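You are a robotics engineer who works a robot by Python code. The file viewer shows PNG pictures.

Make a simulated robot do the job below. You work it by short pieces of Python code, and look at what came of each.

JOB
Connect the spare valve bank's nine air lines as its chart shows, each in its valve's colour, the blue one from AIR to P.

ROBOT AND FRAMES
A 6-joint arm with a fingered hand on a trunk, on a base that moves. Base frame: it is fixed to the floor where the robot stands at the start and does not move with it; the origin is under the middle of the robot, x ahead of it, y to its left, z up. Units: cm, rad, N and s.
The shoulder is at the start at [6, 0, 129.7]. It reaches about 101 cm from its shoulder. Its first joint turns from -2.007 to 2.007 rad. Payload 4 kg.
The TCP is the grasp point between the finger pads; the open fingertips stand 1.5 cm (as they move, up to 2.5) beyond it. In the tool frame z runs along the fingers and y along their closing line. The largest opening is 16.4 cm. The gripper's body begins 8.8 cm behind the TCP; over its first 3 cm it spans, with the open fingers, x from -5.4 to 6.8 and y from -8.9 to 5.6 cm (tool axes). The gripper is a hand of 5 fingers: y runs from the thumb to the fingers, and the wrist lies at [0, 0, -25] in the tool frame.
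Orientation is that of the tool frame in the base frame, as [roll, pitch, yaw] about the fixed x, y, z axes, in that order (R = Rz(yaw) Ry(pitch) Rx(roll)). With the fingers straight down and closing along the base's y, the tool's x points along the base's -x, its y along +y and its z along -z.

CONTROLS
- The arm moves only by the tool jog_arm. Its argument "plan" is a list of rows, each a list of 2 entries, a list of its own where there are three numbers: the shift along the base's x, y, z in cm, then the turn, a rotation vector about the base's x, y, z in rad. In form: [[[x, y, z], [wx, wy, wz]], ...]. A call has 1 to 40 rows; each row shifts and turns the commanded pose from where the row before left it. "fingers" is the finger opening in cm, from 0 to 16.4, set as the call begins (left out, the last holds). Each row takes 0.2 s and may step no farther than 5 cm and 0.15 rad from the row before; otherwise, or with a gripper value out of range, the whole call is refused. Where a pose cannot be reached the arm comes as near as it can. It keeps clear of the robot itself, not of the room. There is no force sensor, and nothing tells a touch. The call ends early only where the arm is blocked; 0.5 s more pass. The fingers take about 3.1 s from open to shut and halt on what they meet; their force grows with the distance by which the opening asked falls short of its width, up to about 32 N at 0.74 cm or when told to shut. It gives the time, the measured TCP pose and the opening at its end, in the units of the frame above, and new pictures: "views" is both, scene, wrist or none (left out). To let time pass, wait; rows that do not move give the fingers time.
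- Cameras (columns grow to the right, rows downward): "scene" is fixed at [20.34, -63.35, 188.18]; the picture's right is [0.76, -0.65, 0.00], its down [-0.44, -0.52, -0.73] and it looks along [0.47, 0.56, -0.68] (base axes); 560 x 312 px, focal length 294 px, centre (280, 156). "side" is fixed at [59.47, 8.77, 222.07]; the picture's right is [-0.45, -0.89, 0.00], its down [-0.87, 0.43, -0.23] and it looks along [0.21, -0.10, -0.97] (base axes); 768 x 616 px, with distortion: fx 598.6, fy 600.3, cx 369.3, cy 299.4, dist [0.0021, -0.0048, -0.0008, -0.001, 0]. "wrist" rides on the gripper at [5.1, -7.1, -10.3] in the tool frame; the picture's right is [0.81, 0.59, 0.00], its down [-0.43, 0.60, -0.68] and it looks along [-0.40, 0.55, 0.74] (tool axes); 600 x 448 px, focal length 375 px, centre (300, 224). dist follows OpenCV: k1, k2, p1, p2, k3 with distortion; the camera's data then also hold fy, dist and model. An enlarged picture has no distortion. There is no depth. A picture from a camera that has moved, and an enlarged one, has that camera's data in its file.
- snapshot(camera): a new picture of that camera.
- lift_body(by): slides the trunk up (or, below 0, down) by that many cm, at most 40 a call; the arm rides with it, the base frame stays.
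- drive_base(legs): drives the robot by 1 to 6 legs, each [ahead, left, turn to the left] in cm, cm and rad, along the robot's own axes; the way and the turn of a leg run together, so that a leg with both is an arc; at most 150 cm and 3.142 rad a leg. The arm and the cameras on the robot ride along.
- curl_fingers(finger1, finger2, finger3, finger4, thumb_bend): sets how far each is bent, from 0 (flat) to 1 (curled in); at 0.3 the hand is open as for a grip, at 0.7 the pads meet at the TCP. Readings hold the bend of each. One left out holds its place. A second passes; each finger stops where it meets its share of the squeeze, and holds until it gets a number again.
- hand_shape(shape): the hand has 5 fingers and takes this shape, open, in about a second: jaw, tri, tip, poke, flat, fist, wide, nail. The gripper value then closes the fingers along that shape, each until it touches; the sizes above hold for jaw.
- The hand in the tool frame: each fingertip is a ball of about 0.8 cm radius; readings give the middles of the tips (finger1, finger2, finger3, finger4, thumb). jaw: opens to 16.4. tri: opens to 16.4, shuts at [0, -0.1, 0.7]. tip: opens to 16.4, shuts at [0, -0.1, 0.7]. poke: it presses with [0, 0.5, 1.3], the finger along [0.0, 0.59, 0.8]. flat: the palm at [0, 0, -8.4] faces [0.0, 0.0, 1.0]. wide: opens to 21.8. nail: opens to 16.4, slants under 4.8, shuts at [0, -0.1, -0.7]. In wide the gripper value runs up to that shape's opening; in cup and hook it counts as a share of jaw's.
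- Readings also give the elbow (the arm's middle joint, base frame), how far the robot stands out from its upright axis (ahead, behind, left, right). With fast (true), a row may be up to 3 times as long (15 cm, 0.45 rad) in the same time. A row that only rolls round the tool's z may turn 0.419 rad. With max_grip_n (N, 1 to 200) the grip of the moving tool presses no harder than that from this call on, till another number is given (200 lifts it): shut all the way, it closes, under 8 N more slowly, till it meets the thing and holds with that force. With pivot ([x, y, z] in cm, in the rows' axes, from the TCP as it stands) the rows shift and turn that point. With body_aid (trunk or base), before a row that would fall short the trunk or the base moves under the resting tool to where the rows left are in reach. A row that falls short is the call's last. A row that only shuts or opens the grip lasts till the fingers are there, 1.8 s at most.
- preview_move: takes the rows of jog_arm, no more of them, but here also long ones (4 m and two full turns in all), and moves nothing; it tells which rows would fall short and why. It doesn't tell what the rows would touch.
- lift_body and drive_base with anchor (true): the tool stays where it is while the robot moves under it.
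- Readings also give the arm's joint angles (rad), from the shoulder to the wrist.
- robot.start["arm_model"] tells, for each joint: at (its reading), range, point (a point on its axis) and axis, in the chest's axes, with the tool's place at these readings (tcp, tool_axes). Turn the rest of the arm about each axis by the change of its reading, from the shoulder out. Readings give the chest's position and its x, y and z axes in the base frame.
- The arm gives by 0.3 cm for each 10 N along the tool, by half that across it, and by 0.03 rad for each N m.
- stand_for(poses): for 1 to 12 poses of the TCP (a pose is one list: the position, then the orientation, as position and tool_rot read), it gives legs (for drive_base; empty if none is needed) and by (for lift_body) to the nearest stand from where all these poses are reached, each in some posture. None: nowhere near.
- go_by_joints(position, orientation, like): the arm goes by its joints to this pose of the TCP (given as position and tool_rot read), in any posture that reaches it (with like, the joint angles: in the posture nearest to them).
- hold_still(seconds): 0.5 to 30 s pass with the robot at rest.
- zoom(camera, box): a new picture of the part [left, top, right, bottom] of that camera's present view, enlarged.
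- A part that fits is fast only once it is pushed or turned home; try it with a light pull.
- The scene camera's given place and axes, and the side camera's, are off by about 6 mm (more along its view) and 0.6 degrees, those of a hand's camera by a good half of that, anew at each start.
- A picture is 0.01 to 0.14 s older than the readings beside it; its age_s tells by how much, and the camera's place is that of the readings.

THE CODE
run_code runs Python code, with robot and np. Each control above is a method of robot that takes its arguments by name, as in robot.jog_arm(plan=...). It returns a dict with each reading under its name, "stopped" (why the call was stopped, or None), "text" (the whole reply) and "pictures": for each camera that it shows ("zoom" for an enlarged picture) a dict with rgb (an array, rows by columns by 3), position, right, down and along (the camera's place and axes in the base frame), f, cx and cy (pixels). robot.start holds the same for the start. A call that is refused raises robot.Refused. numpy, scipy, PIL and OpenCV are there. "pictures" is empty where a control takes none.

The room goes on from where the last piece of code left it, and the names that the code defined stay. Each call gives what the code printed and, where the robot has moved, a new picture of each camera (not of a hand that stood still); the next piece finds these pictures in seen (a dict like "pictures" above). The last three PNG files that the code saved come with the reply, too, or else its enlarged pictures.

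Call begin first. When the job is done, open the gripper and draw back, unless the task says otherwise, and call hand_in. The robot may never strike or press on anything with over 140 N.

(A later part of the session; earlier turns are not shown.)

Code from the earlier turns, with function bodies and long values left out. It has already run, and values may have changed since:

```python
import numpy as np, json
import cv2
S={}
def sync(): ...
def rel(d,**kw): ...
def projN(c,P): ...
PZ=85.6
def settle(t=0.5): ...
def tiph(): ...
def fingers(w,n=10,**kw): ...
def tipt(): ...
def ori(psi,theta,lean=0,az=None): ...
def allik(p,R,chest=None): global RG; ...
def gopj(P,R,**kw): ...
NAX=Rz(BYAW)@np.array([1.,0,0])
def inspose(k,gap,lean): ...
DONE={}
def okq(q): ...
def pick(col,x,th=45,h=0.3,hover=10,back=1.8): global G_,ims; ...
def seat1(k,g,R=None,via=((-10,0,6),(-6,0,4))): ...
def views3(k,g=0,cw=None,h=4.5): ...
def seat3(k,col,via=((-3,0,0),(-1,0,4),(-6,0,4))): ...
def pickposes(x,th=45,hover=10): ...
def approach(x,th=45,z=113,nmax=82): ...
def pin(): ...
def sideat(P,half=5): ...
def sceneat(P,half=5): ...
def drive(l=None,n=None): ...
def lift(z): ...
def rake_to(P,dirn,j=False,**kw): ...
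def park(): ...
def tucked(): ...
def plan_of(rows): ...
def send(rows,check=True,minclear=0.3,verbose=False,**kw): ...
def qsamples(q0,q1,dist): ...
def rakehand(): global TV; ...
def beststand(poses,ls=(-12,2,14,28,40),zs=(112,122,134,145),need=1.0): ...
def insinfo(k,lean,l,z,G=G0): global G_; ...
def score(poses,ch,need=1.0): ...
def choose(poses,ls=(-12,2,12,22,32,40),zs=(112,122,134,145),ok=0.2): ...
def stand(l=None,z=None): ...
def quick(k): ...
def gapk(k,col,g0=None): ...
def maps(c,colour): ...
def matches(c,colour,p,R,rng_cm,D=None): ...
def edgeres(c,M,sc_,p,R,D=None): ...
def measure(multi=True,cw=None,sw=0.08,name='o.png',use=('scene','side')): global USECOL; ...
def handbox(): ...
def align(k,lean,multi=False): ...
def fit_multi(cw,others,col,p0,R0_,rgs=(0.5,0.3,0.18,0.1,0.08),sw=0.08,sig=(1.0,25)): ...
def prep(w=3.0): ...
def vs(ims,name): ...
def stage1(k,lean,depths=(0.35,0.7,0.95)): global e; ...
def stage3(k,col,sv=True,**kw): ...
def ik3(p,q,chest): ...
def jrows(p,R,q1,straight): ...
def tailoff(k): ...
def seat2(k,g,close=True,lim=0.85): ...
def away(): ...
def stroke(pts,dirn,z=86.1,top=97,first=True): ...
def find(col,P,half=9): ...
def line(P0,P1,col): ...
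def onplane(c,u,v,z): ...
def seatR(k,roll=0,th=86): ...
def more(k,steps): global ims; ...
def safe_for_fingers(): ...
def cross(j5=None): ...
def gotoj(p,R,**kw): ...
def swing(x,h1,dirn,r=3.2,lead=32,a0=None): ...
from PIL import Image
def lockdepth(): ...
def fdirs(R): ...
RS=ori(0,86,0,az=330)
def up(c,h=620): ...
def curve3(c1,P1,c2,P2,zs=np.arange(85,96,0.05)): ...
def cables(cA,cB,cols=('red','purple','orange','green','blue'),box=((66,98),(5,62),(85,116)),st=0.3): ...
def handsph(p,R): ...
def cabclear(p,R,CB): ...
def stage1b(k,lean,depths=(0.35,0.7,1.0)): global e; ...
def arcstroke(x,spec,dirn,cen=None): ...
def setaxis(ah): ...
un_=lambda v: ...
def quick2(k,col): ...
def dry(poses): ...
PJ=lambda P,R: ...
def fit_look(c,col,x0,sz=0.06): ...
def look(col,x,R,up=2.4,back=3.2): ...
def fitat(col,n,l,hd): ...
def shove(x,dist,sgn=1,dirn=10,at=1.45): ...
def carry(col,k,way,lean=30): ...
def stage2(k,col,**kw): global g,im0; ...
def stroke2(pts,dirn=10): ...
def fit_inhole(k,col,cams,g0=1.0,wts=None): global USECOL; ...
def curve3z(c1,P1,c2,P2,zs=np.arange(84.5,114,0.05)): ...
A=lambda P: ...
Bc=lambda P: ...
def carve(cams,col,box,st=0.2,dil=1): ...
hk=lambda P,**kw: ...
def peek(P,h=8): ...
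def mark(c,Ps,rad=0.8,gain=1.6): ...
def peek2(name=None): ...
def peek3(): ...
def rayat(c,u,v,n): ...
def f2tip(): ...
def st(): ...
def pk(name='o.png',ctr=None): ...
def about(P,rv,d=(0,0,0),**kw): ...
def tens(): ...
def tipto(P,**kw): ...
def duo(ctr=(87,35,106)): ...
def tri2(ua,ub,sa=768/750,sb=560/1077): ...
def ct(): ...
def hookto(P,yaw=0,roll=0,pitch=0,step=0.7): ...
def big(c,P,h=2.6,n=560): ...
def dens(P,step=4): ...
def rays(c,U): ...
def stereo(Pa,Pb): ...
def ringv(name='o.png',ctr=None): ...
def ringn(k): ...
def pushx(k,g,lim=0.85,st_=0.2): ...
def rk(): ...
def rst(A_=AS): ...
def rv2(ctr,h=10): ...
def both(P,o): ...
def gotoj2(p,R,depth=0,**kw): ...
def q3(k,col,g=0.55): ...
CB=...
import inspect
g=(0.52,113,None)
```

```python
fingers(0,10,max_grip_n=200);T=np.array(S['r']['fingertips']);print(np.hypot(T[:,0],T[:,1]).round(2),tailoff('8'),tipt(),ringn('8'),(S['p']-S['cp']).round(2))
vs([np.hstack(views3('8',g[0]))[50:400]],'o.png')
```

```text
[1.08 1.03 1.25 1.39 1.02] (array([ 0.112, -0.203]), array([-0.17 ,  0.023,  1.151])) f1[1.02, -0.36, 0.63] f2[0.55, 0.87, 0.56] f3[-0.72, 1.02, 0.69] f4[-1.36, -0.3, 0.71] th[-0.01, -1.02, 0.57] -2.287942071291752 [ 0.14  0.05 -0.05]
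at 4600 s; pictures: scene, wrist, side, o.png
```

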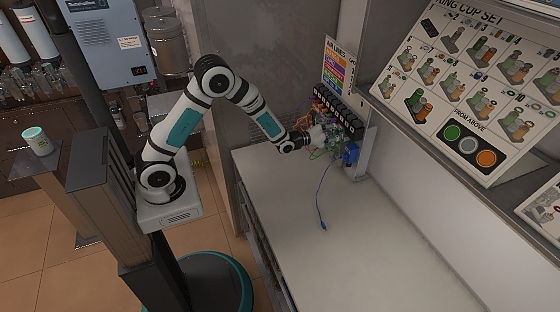

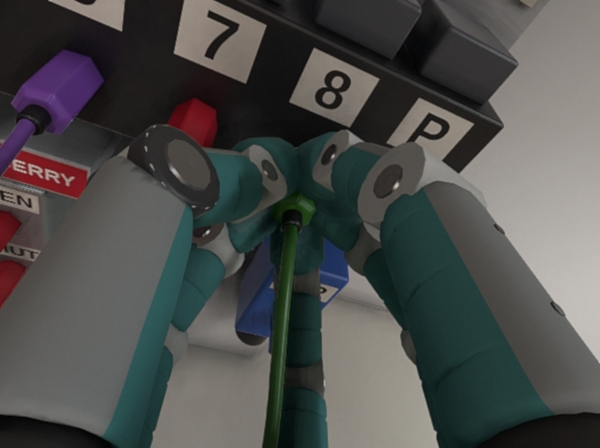

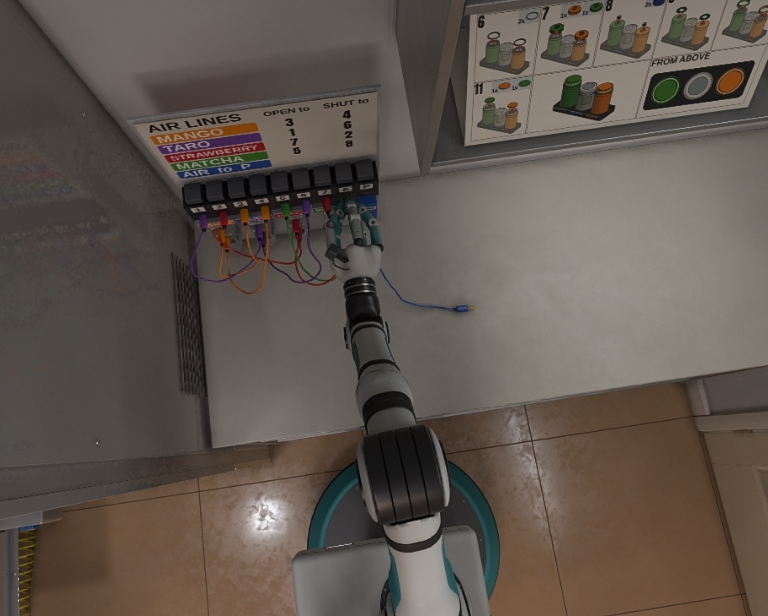

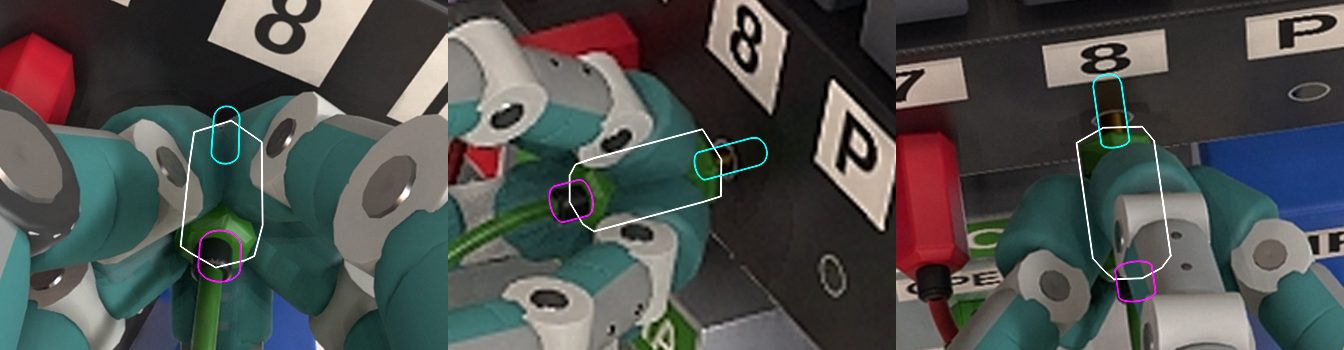

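```python
o,c=tailoff('8');rel([0,-0.6*o[0],-0.6*o[1]]);settle();print(tailoff('8')[0].round(2))
r0=pushx('8',0.5)
vs([np.hstack(views3('8',0.0))[50:400]],'o.png')
```

```text
[ 0.07 -0.19]
at [ 98.45  25.56 113.05] dev [-0.83  0.1   0.02] [0.001 0.    0.004] q [-0.06  0.63  0.    2.    0.07 -0.99  2.06] None
push (moved, give) [(-0.04, -0.24), (-0.01, -0.41), (0.1, -0.5), (0.13, -0.67), (0.35, -0.65), (0.62, -0.58), (0.63, -0.77), (0.63, -0.97)]
rest 0.57 f1[0.89, -0.32, 0.74] f2[0.55, 0.87, 0.56] f3[-0.72, 1.02, 0.69] f4[-1.22, -0.19, 0.73] th[-0.01, -1.02, 0.57]
at 4609 s; pictures: scene, wrist, side, o.png
```

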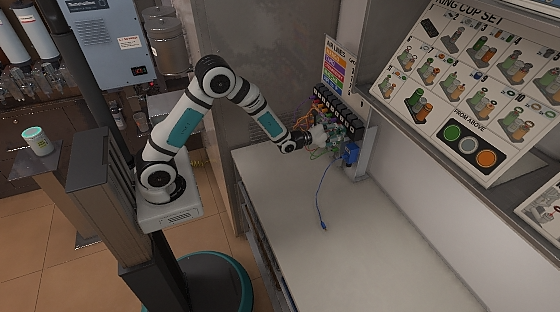

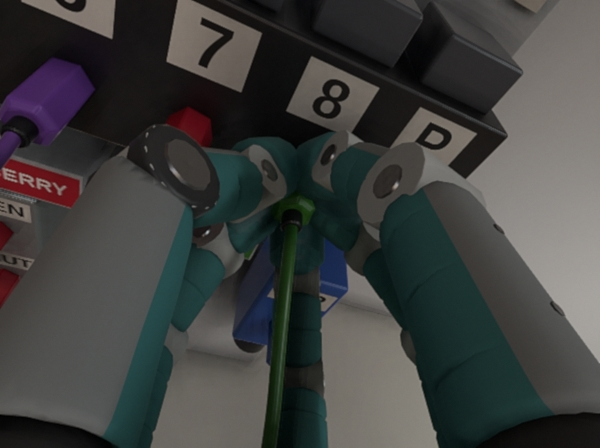

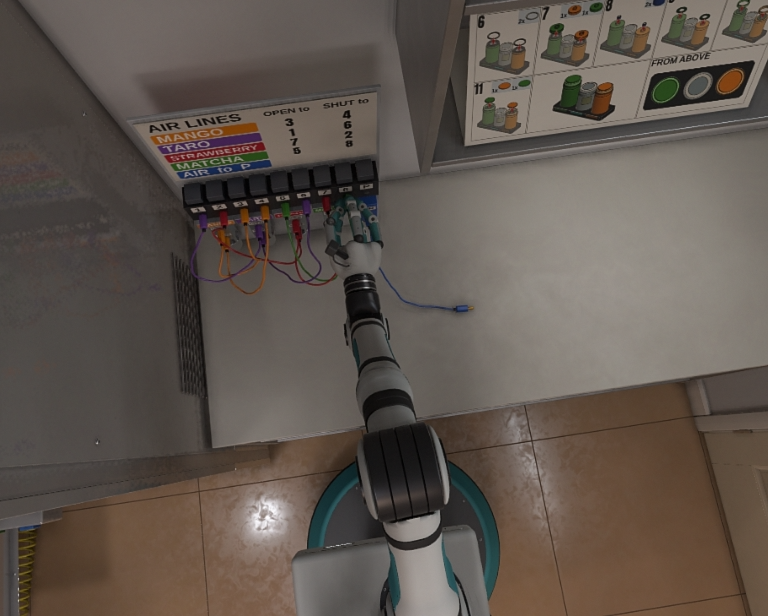

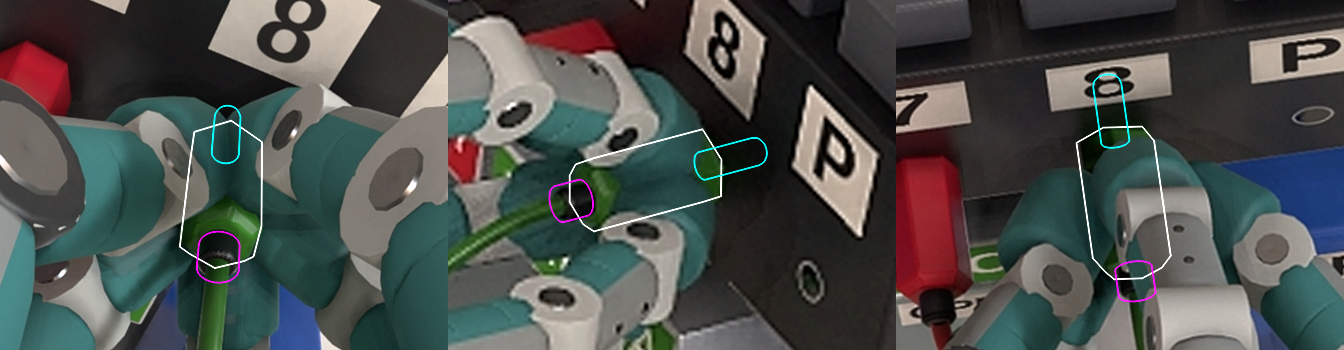

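```python
ra=ringn('8');rel(-NAX*0.2,step=0.1);settle();rb=ringn('8');print('pulled',round(rb-ra,2),(S['p']-S['cp']).round(2))
rel(NAX*0.5,step=0.2);settle();print('pushed',round(ringn('8')-ra,2),(S['p']-S['cp']).round(2));rel(-NAX*0.3,step=0.15);settle()
fingers(4.0,8)
gg=seat3('8','green')
if abs(gg)<0.15: DONE['8']='green'
print(DONE.keys())
```

```text
pulled -0.01 [ 0.26 -0.04 -0.01]
pushed 0.02 [-0.2  -0.02 -0.03]
gap 8 (np.float64(-0.06), 113, array([-0.8,  0.7, 29.2]))
dict_keys(['GS', 'GO', 'MS', 'MO', 'TO', '1', 'SS', '2', '3', '4', 'SO', '5', 'TS', '6', 'AIR', '7', '8'])
at 4618 s; pictures: scene, wrist, side, o.png
```

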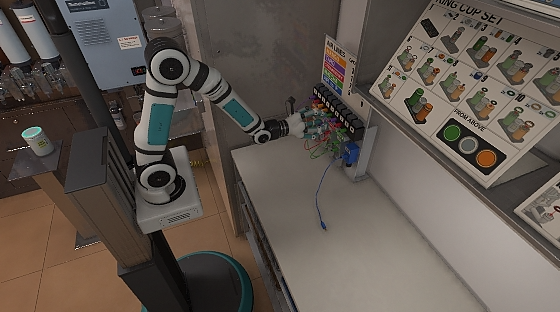

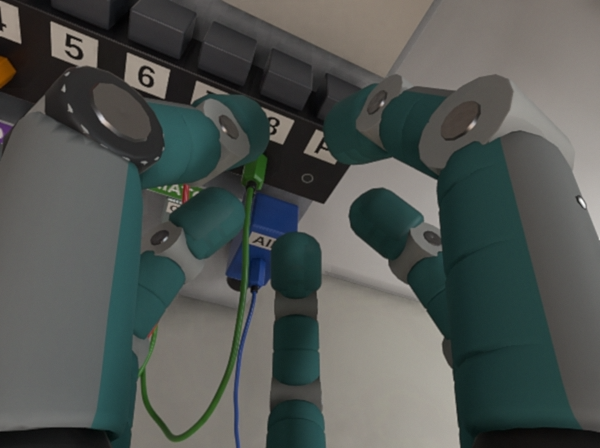

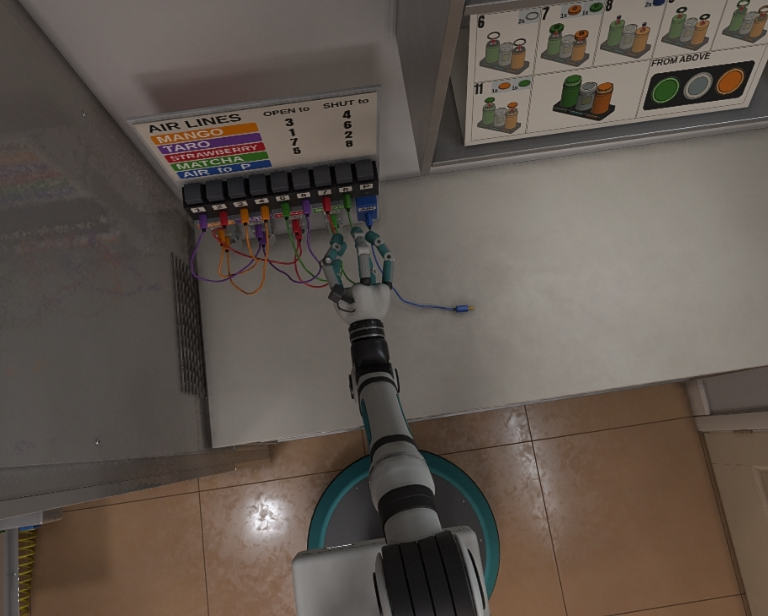

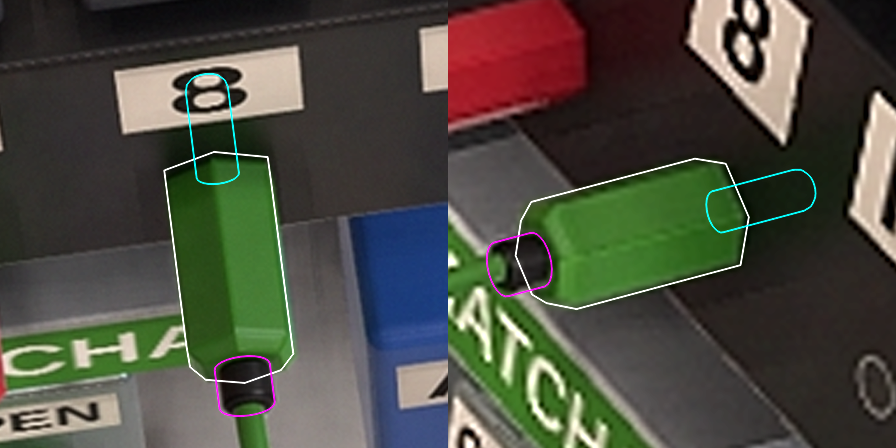

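```python
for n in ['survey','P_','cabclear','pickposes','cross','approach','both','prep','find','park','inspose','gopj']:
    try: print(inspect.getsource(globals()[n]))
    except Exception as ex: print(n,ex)
print(S['plugs']); print(type(CB), np.array(CB).shape if not isinstance(CB,dict) else CB.keys())
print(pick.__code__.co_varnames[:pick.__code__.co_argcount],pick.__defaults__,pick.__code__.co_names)
```

```text
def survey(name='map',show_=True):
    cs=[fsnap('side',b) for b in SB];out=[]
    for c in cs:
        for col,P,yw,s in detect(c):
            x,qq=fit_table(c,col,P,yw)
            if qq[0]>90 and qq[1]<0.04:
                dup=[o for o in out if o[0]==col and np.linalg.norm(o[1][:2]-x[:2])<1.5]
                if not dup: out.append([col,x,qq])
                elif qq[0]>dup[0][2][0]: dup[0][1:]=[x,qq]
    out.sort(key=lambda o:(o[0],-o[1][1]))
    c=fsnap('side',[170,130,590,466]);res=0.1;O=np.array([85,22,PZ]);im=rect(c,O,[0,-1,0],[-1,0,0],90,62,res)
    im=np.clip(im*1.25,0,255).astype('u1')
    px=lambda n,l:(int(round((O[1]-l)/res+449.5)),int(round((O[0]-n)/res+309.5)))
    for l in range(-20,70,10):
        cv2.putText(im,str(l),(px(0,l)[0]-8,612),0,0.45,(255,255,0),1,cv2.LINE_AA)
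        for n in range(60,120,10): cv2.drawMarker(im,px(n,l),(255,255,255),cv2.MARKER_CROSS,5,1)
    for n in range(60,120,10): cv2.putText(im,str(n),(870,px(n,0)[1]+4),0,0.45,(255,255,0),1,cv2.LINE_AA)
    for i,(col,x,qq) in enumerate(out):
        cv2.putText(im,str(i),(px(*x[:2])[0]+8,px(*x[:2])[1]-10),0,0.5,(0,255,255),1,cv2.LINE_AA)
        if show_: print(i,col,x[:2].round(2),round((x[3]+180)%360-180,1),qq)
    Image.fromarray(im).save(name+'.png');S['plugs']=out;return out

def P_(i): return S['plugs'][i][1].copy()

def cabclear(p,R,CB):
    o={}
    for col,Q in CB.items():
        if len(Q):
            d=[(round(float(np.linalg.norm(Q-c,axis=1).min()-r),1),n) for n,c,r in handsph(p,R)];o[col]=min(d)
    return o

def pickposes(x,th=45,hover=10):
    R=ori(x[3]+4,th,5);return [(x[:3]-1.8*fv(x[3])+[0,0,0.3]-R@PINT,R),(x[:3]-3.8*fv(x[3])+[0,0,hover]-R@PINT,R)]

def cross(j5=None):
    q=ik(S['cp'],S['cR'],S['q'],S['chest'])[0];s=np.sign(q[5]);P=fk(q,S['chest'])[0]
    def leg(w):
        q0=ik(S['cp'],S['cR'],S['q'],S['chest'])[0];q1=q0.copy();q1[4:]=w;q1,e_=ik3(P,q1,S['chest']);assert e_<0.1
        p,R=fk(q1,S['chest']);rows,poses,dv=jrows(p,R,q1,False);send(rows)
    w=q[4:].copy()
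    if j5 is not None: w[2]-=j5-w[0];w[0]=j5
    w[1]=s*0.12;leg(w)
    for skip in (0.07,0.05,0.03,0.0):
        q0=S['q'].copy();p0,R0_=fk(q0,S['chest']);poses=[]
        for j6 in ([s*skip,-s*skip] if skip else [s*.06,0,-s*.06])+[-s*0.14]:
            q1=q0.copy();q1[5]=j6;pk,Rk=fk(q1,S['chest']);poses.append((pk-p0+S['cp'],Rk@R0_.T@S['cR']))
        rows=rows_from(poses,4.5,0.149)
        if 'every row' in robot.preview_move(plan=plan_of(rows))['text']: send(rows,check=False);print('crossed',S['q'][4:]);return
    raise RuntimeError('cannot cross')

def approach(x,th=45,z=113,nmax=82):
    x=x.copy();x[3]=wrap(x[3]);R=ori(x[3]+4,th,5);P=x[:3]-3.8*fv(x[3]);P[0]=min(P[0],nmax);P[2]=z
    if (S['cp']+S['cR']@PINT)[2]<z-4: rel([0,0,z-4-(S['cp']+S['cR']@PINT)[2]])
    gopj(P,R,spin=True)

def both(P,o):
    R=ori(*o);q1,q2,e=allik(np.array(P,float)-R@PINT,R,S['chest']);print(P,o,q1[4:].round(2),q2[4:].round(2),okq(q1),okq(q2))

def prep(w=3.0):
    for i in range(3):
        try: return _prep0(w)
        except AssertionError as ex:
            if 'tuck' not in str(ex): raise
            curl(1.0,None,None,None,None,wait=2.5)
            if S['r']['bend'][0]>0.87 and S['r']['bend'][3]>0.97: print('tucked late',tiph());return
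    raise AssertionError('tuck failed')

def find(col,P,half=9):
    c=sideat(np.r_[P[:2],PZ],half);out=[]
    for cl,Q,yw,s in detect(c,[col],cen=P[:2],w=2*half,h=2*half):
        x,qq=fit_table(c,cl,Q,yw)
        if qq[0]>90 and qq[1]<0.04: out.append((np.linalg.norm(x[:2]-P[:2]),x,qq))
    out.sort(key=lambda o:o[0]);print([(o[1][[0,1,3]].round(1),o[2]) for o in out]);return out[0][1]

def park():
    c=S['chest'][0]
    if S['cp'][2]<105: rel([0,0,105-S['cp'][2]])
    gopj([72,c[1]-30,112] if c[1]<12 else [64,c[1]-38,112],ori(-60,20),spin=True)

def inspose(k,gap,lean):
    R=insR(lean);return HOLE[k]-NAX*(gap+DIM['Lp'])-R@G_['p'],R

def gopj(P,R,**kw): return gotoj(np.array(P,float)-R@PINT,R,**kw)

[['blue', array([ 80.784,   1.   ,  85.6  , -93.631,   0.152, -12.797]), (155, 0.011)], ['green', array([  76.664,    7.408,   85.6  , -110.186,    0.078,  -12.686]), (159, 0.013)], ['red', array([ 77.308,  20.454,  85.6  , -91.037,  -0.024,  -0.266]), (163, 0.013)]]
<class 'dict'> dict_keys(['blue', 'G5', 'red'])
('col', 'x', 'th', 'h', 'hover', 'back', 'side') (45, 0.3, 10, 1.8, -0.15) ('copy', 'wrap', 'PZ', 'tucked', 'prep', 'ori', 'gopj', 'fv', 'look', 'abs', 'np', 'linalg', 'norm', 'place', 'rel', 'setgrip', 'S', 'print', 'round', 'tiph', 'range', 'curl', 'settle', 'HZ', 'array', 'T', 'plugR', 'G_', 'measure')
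at 4618 s; pictures: none, as the robot has not moved
```

```python
x=find('blue',np.array([80.78,1.0,PZ]));print(x)
gopj([83,20,120],ori(-10,60,0),spin=True); gopj([79,8,119],ori(-40,30,5),spin=True); prep(3.0); settle(); sync()
print(S['q'],tiph())
for p,R in pickposes(x,hover=8): print(p.round(1),cabclear(p,R,CB))
for P,o in [([75,6,110],(-65,45,5)),([79,6,96],(-78,45,5)),([81,11,104],(-52,45,5)),([84,16,112],(-28,45,8))]: both(P,o)
p_,R_=inspose('P',4,30);q1,q2,e_=allik(p_,R_,S['chest']);print(q1.round(2),q2.round(2),okq(q1),okq(q2))
```

```text
[(array([ 80.8,   1. , -93.7]), (152, 0.009))]
[ 80.79    1.042  85.6   -93.652   0.07   -9.809]
f1[-1.32, 0.88, -2.67] f2[1.91, 1.39, -0.77] f3[-0.73, 2.12, -0.82] f4[2.14, 0.11, -5.14] th[-0.7, -2.17, -0.82] [0.89, 0.69, 0.69, 1.0, 0.58]
[ 0.194  0.051  0.     2.033 -0.33   0.579  2.019] f1[-1.32, 0.88, -2.67] f2[1.91, 1.39, -0.77] f3[-0.73, 2.12, -0.82] f4[2.25, 0.08, -5.24] th[-0.7, -2.17, -0.82]
[80.9  2.2 86. ] {'blue': (3.9, 'palm'), 'G5': (8.7, 'wrist'), 'red': (6.2, 'wrist')}
[81.   4.2 93.7] {'blue': (7.4, 'palm'), 'G5': (8.9, 'wrist'), 'red': (7.3, 'wrist')}
[75, 6, 110] (-65, 45, 5) [-1.28  0.68 -2.85] [ 1.86 -0.68  0.29] True True
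[79, 6, 96] (-78, 45, 5) [-1.34  0.77 -2.48] [ 1.8  -0.77  0.66] True True
[81, 11, 104] (-52, 45, 5) [-1.56  0.56 -2.67] [ 1.58 -0.56  0.47] True True
[84, 16, 112] (-28, 45, 8) [-1.54  0.24 -3.05] [ 1.61 -0.24  0.09] False True
[ 0.19  0.39  0.    1.9   1.53  0.5  -0.02] [ 0.19  0.39  0.    1.9  -1.61 -0.5   3.12] True False
at 4642 s; pictures: scene, wrist, side, 5614_zoom.png
```

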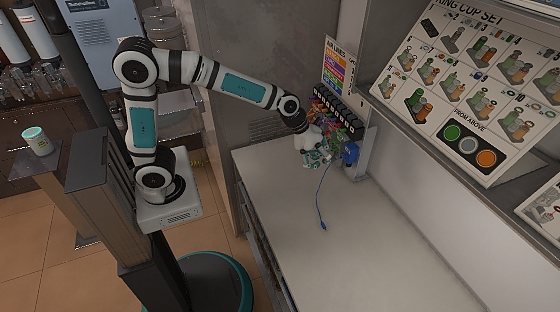

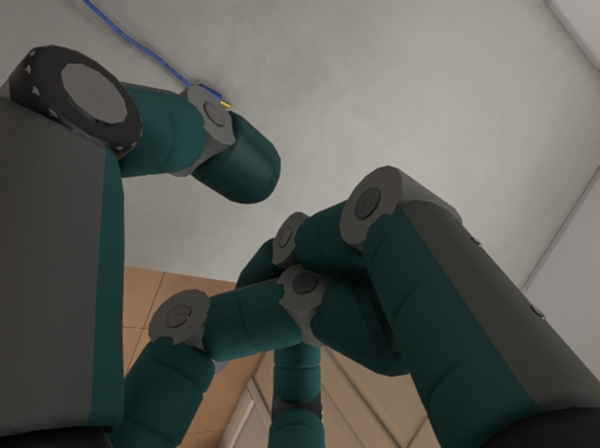

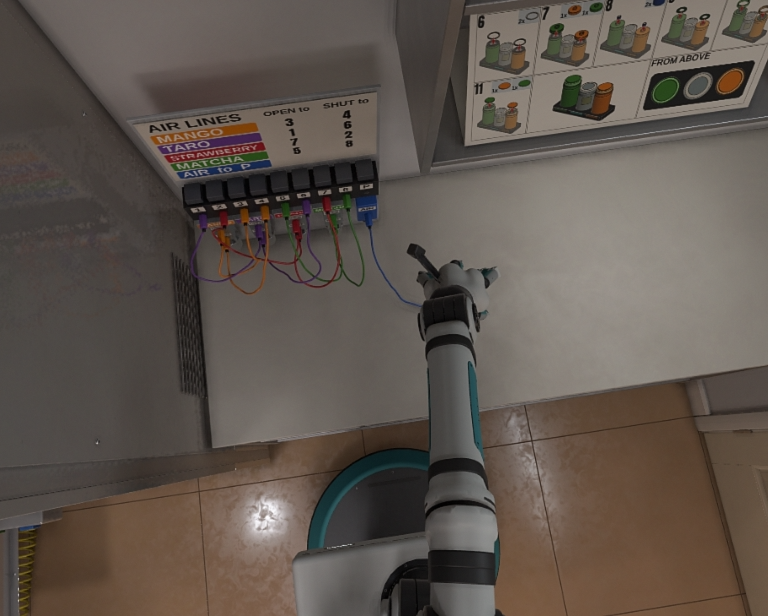

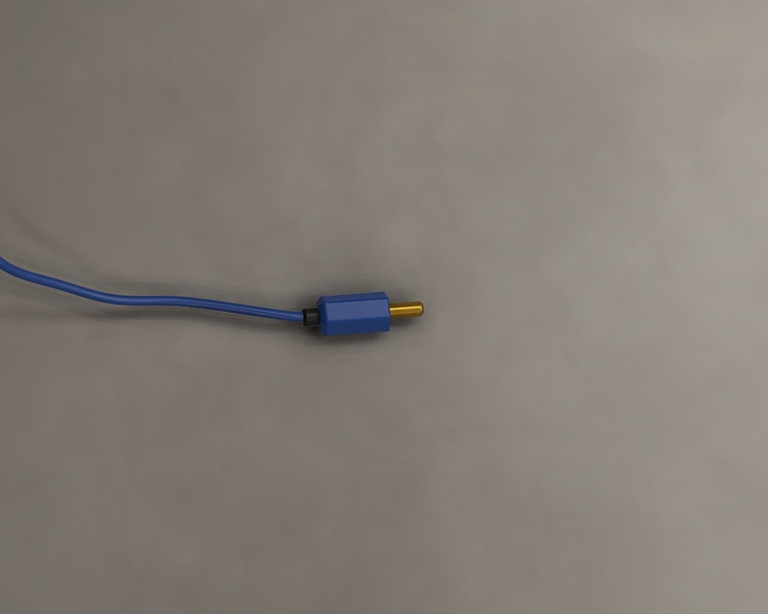

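```python
cross(1.75); gopj([75,6,110],ori(-65,45,5)); print(S['q']); approach(x,z=104,nmax=74); print(S['q'],pin())
```

```text
crossed [ 1.628 -0.134  0.065]
[ 0.045  0.188  0.     2.232  1.864 -0.675  0.283]
[ 0.021  0.442  0.     2.061  2.039 -0.911  0.536] [ 74.      4.834 104.   ]
at 4650 s; pictures: scene, wrist, side
```

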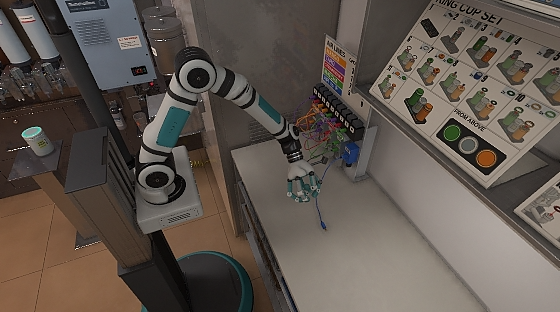

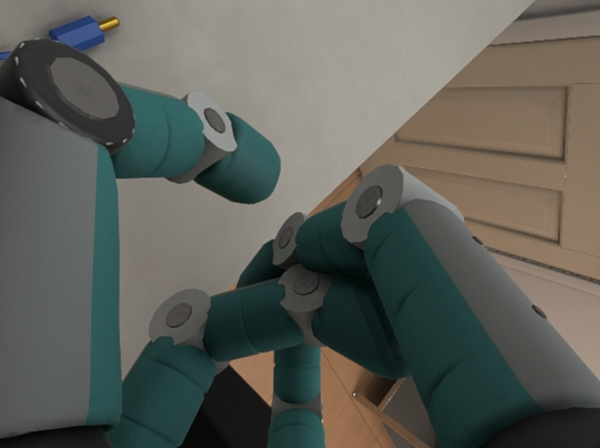

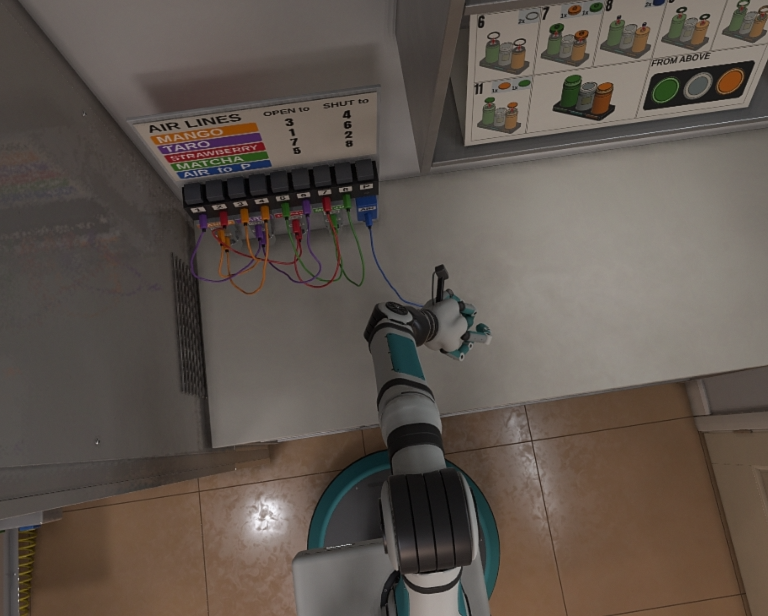

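```python
cs=sideat(np.array([88,24,100.]),12);cc=sceneat(np.array([88,24,100.]),12)
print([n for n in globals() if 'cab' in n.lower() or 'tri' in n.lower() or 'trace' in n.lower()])
def markpts(c,pts):
    im=np.clip(c['rgb']*1.4,0,255).astype('u1').copy()
    for P in pts:
        uv=projN(c,np.array(P,float))[0].ravel();cv2.drawMarker(im,(int(uv[0]),int(uv[1])),(255,255,0),cv2.MARKER_CROSS,8,1);cv2.putText(im,str(tuple(P)),(int(uv[0])+4,int(uv[1])-4),0,0.35,(255,255,0),1)
    return im
pts=[(85,25,100),(88,25,95),(88,25,105),(85,20,100)]
a,b=markpts(cs,pts),markpts(cc,pts);h=max(a.shape[0],b.shape[0])
Image.fromarray(np.hstack([np.pad(a,((0,h-a.shape[0]),(0,0),(0,0))),np.pad(b,((0,h-b.shape[0]),(0,0),(0,0)))])).save('o.png')
for p,R in pickposes(x,hover=8): print([(n,c.round(1),r) for n,c,r in handsph(p,R) if n in('wrist','palm')])
```

```text
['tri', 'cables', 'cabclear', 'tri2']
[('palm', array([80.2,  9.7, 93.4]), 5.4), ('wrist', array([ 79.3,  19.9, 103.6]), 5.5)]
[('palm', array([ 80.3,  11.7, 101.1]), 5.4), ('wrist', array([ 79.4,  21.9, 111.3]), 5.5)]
at 4650 s; pictures: o.png
```

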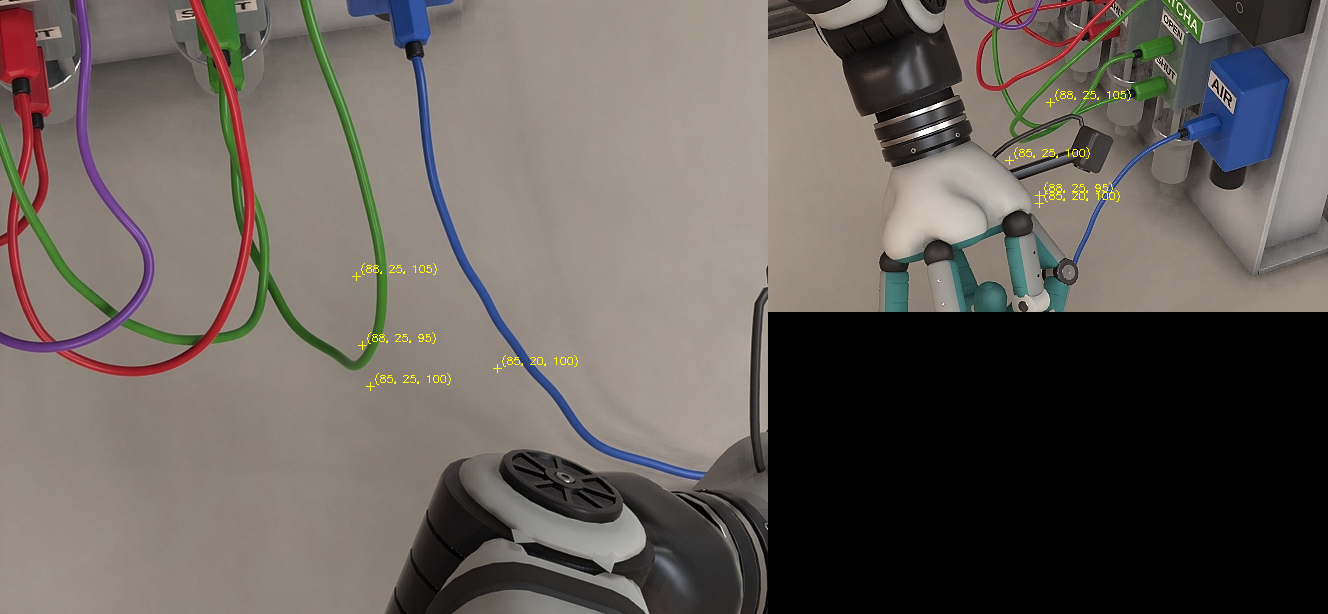

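```python
pick('blue',x,h=0.37,side=0,hover=8,back=1.75); print(pin(),S['q'],tiph())
```

```text
look [ 80.71   0.84  85.63 -93.76   1.19   4.38] (117, 0.006)
down [ 0.2  -0.13  0.24] f1[-1.21, 0.89, -2.66] f2[1.91, 1.39, -0.77] f3[-0.44, 2.18, -0.8] f4[2.21, -0.0, -5.18] th[-0.7, -2.17, -0.82]
closed f1[-1.21, 0.89, -2.66] f2[1.13, 0.75, -0.3] f3[-0.42, 1.51, -0.34] f4[2.21, -0.0, -5.18] th[-0.36, -0.89, -0.08]
lifted f1[-1.21, 0.89, -2.66] f2[0.93, 0.76, -0.3] f3[-0.46, 1.75, -0.09] f4[2.21, -0.0, -5.18] th[-0.27, -0.67, -0.23]
measure: face [80.23  0.85 89.74] axis [-0.009 -0.992 -0.127] | hand [0.31 0.57 1.54] [0.61 0.02 0.79] alpha 38 [82, 80, 24] [ 0.04  0.04 -0.04]
[80.553  2.789 90.573] [ 0.052  0.866  0.     1.763  1.927 -0.848  0.677] f1[-1.21, 0.89, -2.66] f2[0.93, 0.76, -0.3] f3[-0.46, 1.75, -0.09] f4[2.21, -0.0, -5.18] th[-0.27, -0.67, -0.23]
at 4665 s; pictures: scene, wrist, side, look.png, o.png
```

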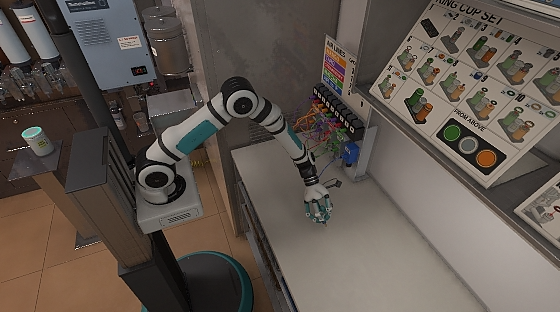

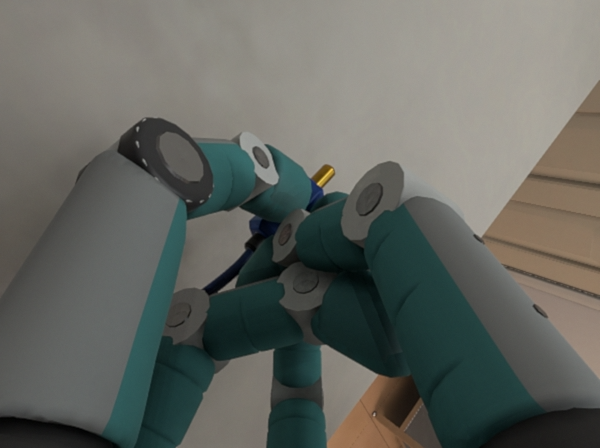

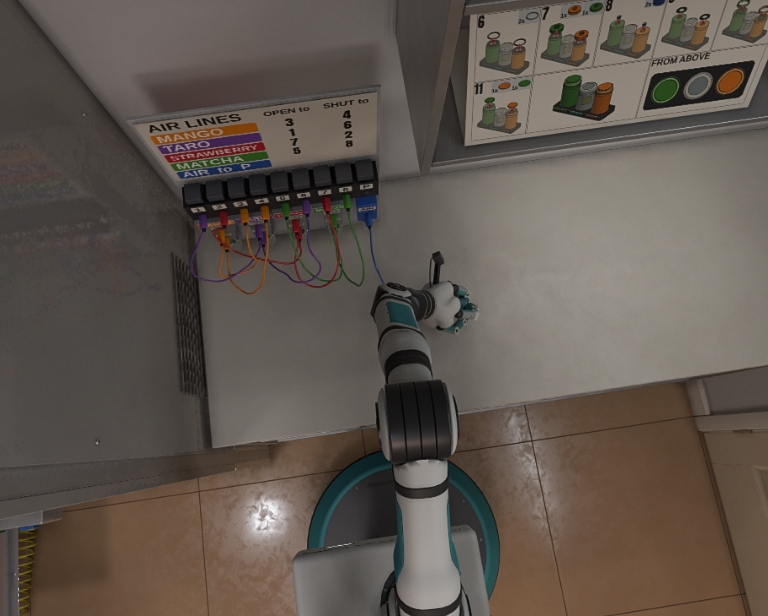

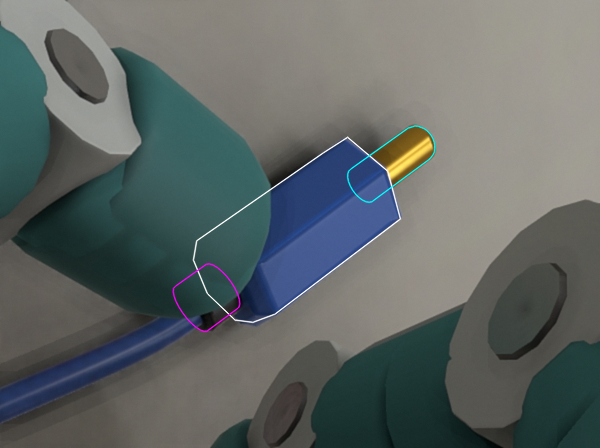

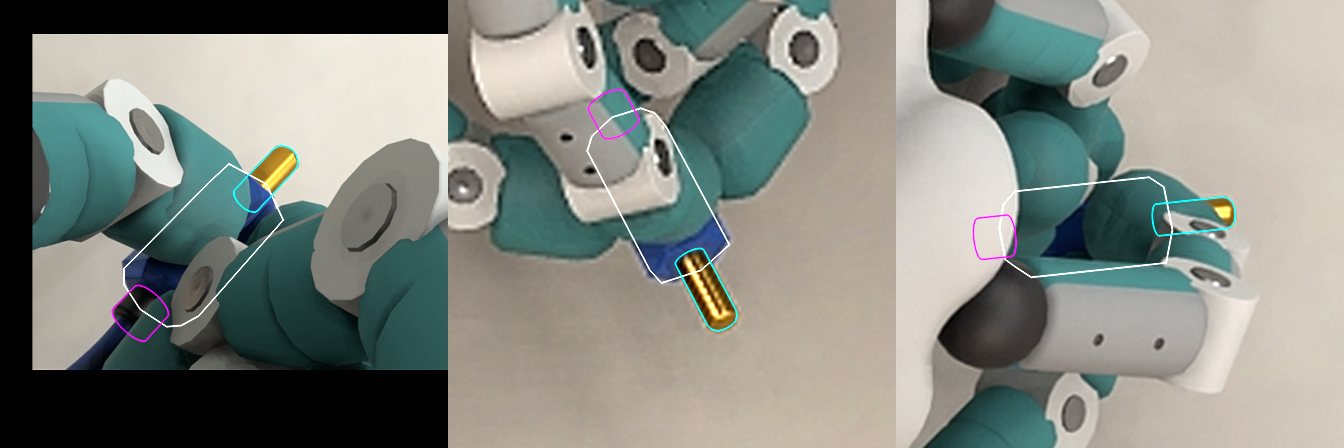

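```python
carry('blue','P',[([79,6,96],(-78,45,5)),([81,11,104],(-52,45,5)),([84,16,112],(-28,45,8))])
```

```text
[ 0.009  0.658  0.     1.981  1.801 -0.768  0.66 ]
[-0.019  0.389  0.     2.15   1.597 -0.559  0.454]
[ 0.021  0.187  0.     2.175  1.635 -0.237  0.059]
measure: face [ 85.61  14.59 111.32] axis [ 0.873 -0.472 -0.122] | hand [0.31 0.6  1.58] [0.62 0.02 0.78] alpha 38 [79, 77, 37] [-0.06 -0.04  0.06]
dep 13.427568053885972
f1[-1.25, 0.84, -2.71] f2[0.93, 0.76, -0.3] f3[-0.46, 1.75, -0.09] f4[2.21, -0.0, -5.18] th[-0.25, -0.65, -0.19]
measure: face [ 92.57  20.29 113.85] axis [1.    0.011 0.005] | hand [0.32 0.59 1.57] [0.62 0.01 0.78] alpha 38 [78, 0, 85] [-0.02 -0.06 -0.01]
[ 0.216  0.319  0.     2.037  1.813  0.504 -0.335] f1[-1.25, 0.84, -2.71] f2[0.93, 0.76, -0.3] f3[-0.46, 1.75, -0.09] f4[2.21, -0.0, -5.18] th[-0.25, -0.65, -0.19]
at 4672 s; pictures: scene, wrist, side, o.png
```

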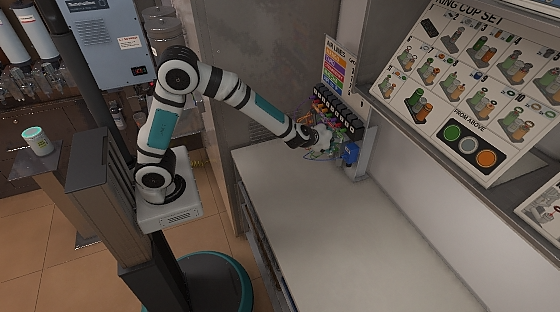

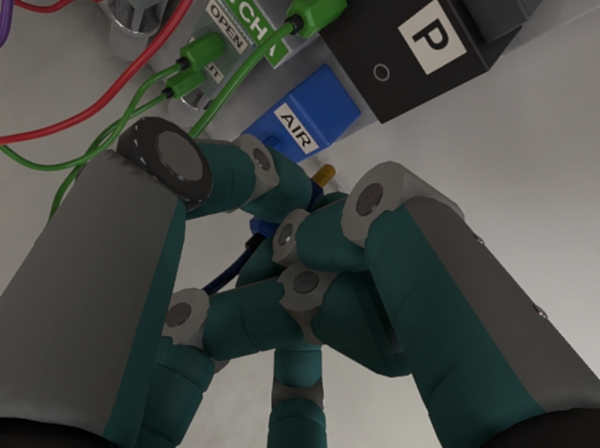

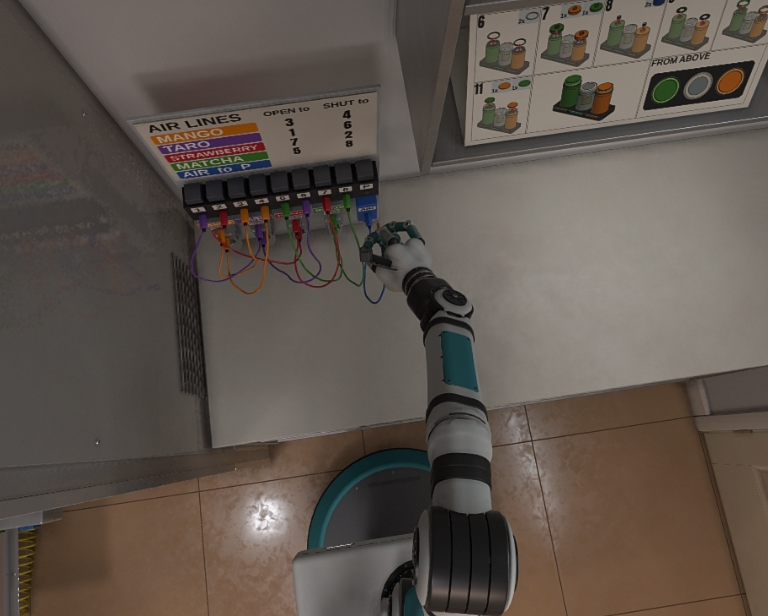

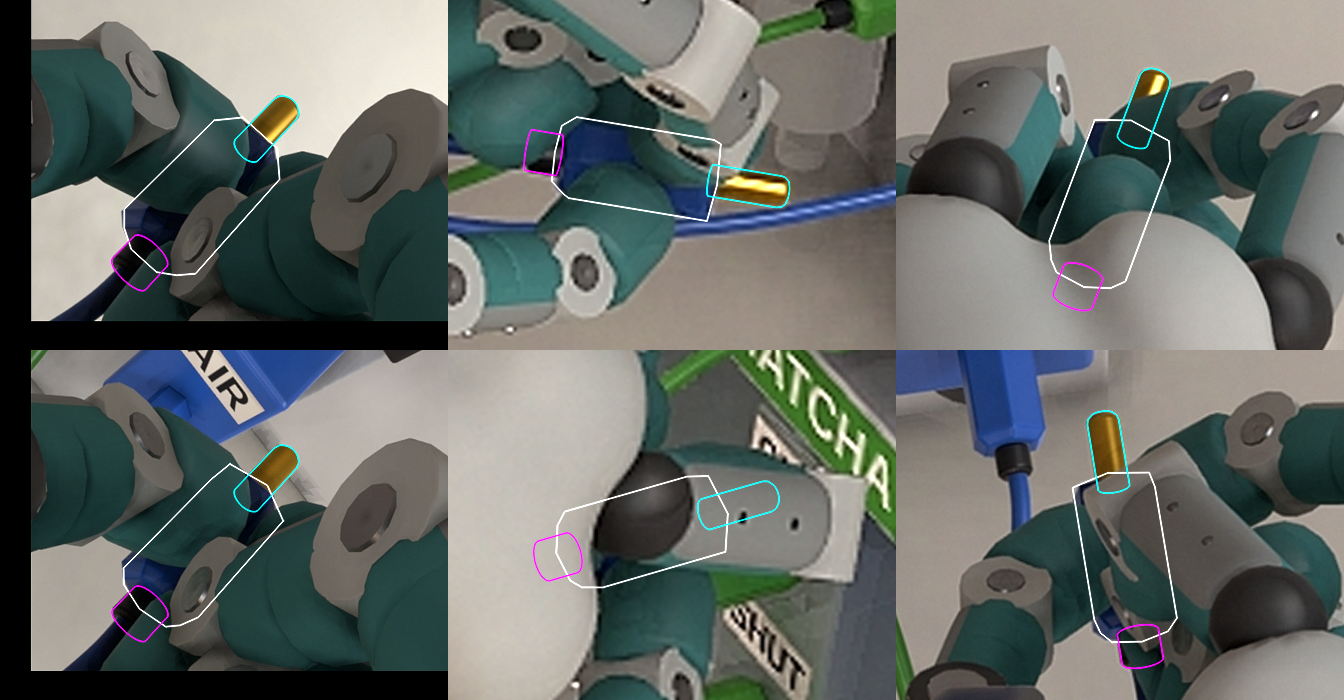

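```python
e=align('P',30);print(e)
```

```text
holes ['P'] [-0.02 -0.04 -0.01] 0.1
measure: face [ 95.41  21.26 112.8 ] axis [ 1.     0.001 -0.002] | hand [0.32 0.6  1.57] [0.62 0.01 0.78] alpha 38 [79, 0, 70] [-0.05  0.   -0.02]
  tip-hole [-4.01 -0.27 -0.05]
holes ['P'] [ 0.   -0.05  0.02] 0.1
measure: face [ 97.82  21.57 112.85] axis [1.    0.006 0.004] | hand [0.33 0.6  1.57] [0.62 0.01 0.78] alpha 38 [76, 0, 58] [-0.06 -0.01 -0.02]
  tip-hole [-1.6   0.05 -0.  ]
no holes
measure: face [ 98.97  21.54 112.92] axis [ 1.     0.003 -0.005] | hand [0.33 0.6  1.56] [0.62 0.01 0.78] alpha 39 [58, 0, 47] [-0.04 -0.11 -0.01]
  tip-hole [-0.45  0.02  0.05]
axis err [ 0.  -0.3 -0. ] [ 0.166  0.471  0.     1.827  1.735  0.454 -0.192]
[-0.451  0.015  0.052]
at 4676 s; pictures: scene, wrist, side, o.png
```

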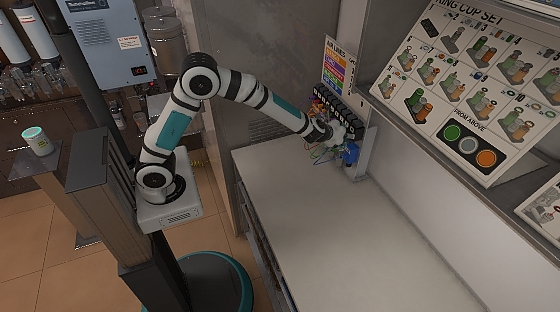

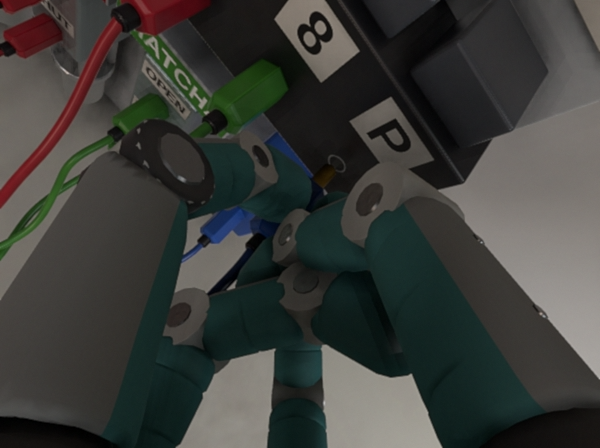

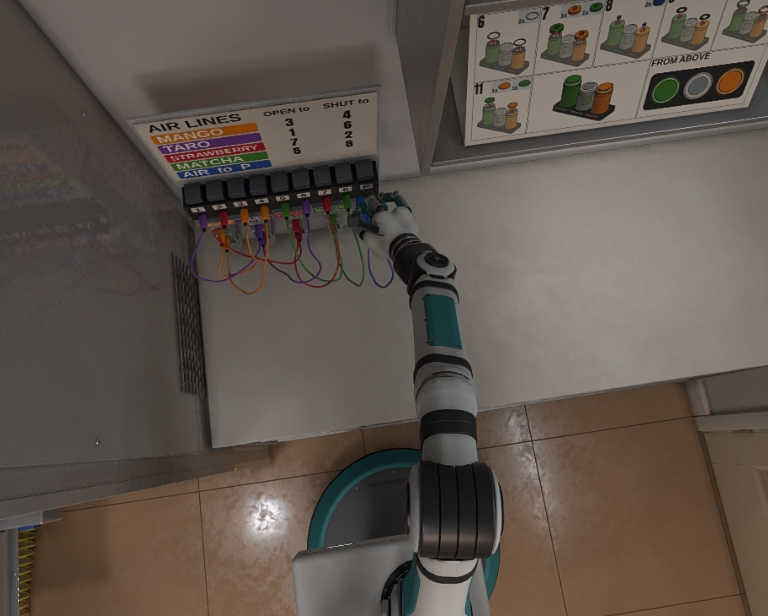

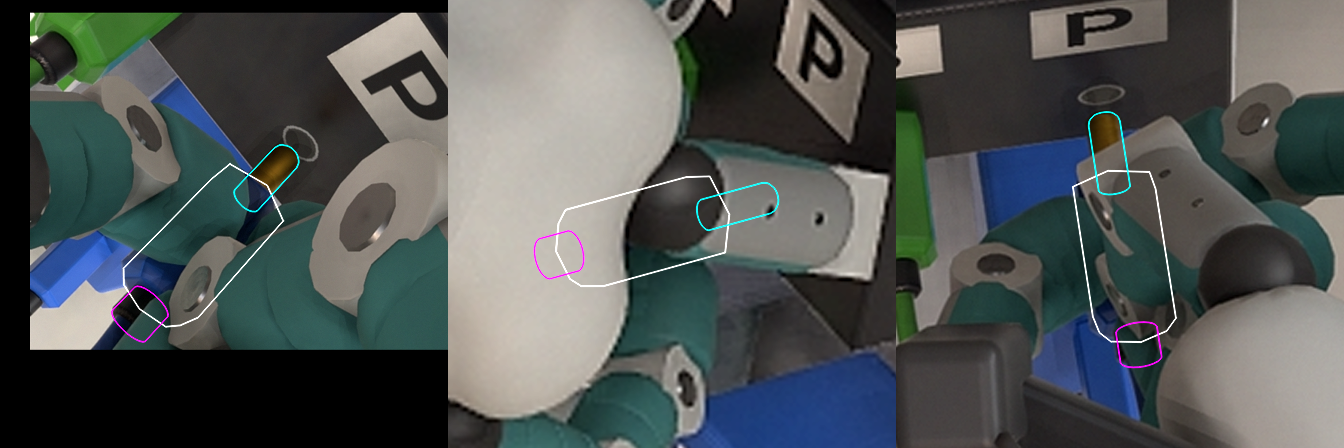

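```python
rel([0,-e[1],-e[2]]); rel(NAX*(0.35-e[0]),step=0.25); a=q3('P','blue',1.05); rel(NAX*0.3,step=0.15); b=q3('P','blue',0.75); vs([a,b],'o.png')
```

```text
dev [ 0.12 -0.13  0.01]  f2[0.93, 0.76, -0.3] f3[-0.46, 1.75, -0.09] f  th[-0.25, -0.65, -0.19] hand depth [0.42 0.04 0.  ]
dev [ 0.07 -0.1   0.04]  f2[0.77, 0.7, -0.28] f3[-0.62, 1.73, -0.06] f ] th[-0.2, -0.78, -0.19] hand depth [0.67 0.07 0.04]
at 4679 s; pictures: scene, wrist, side, o.png
```

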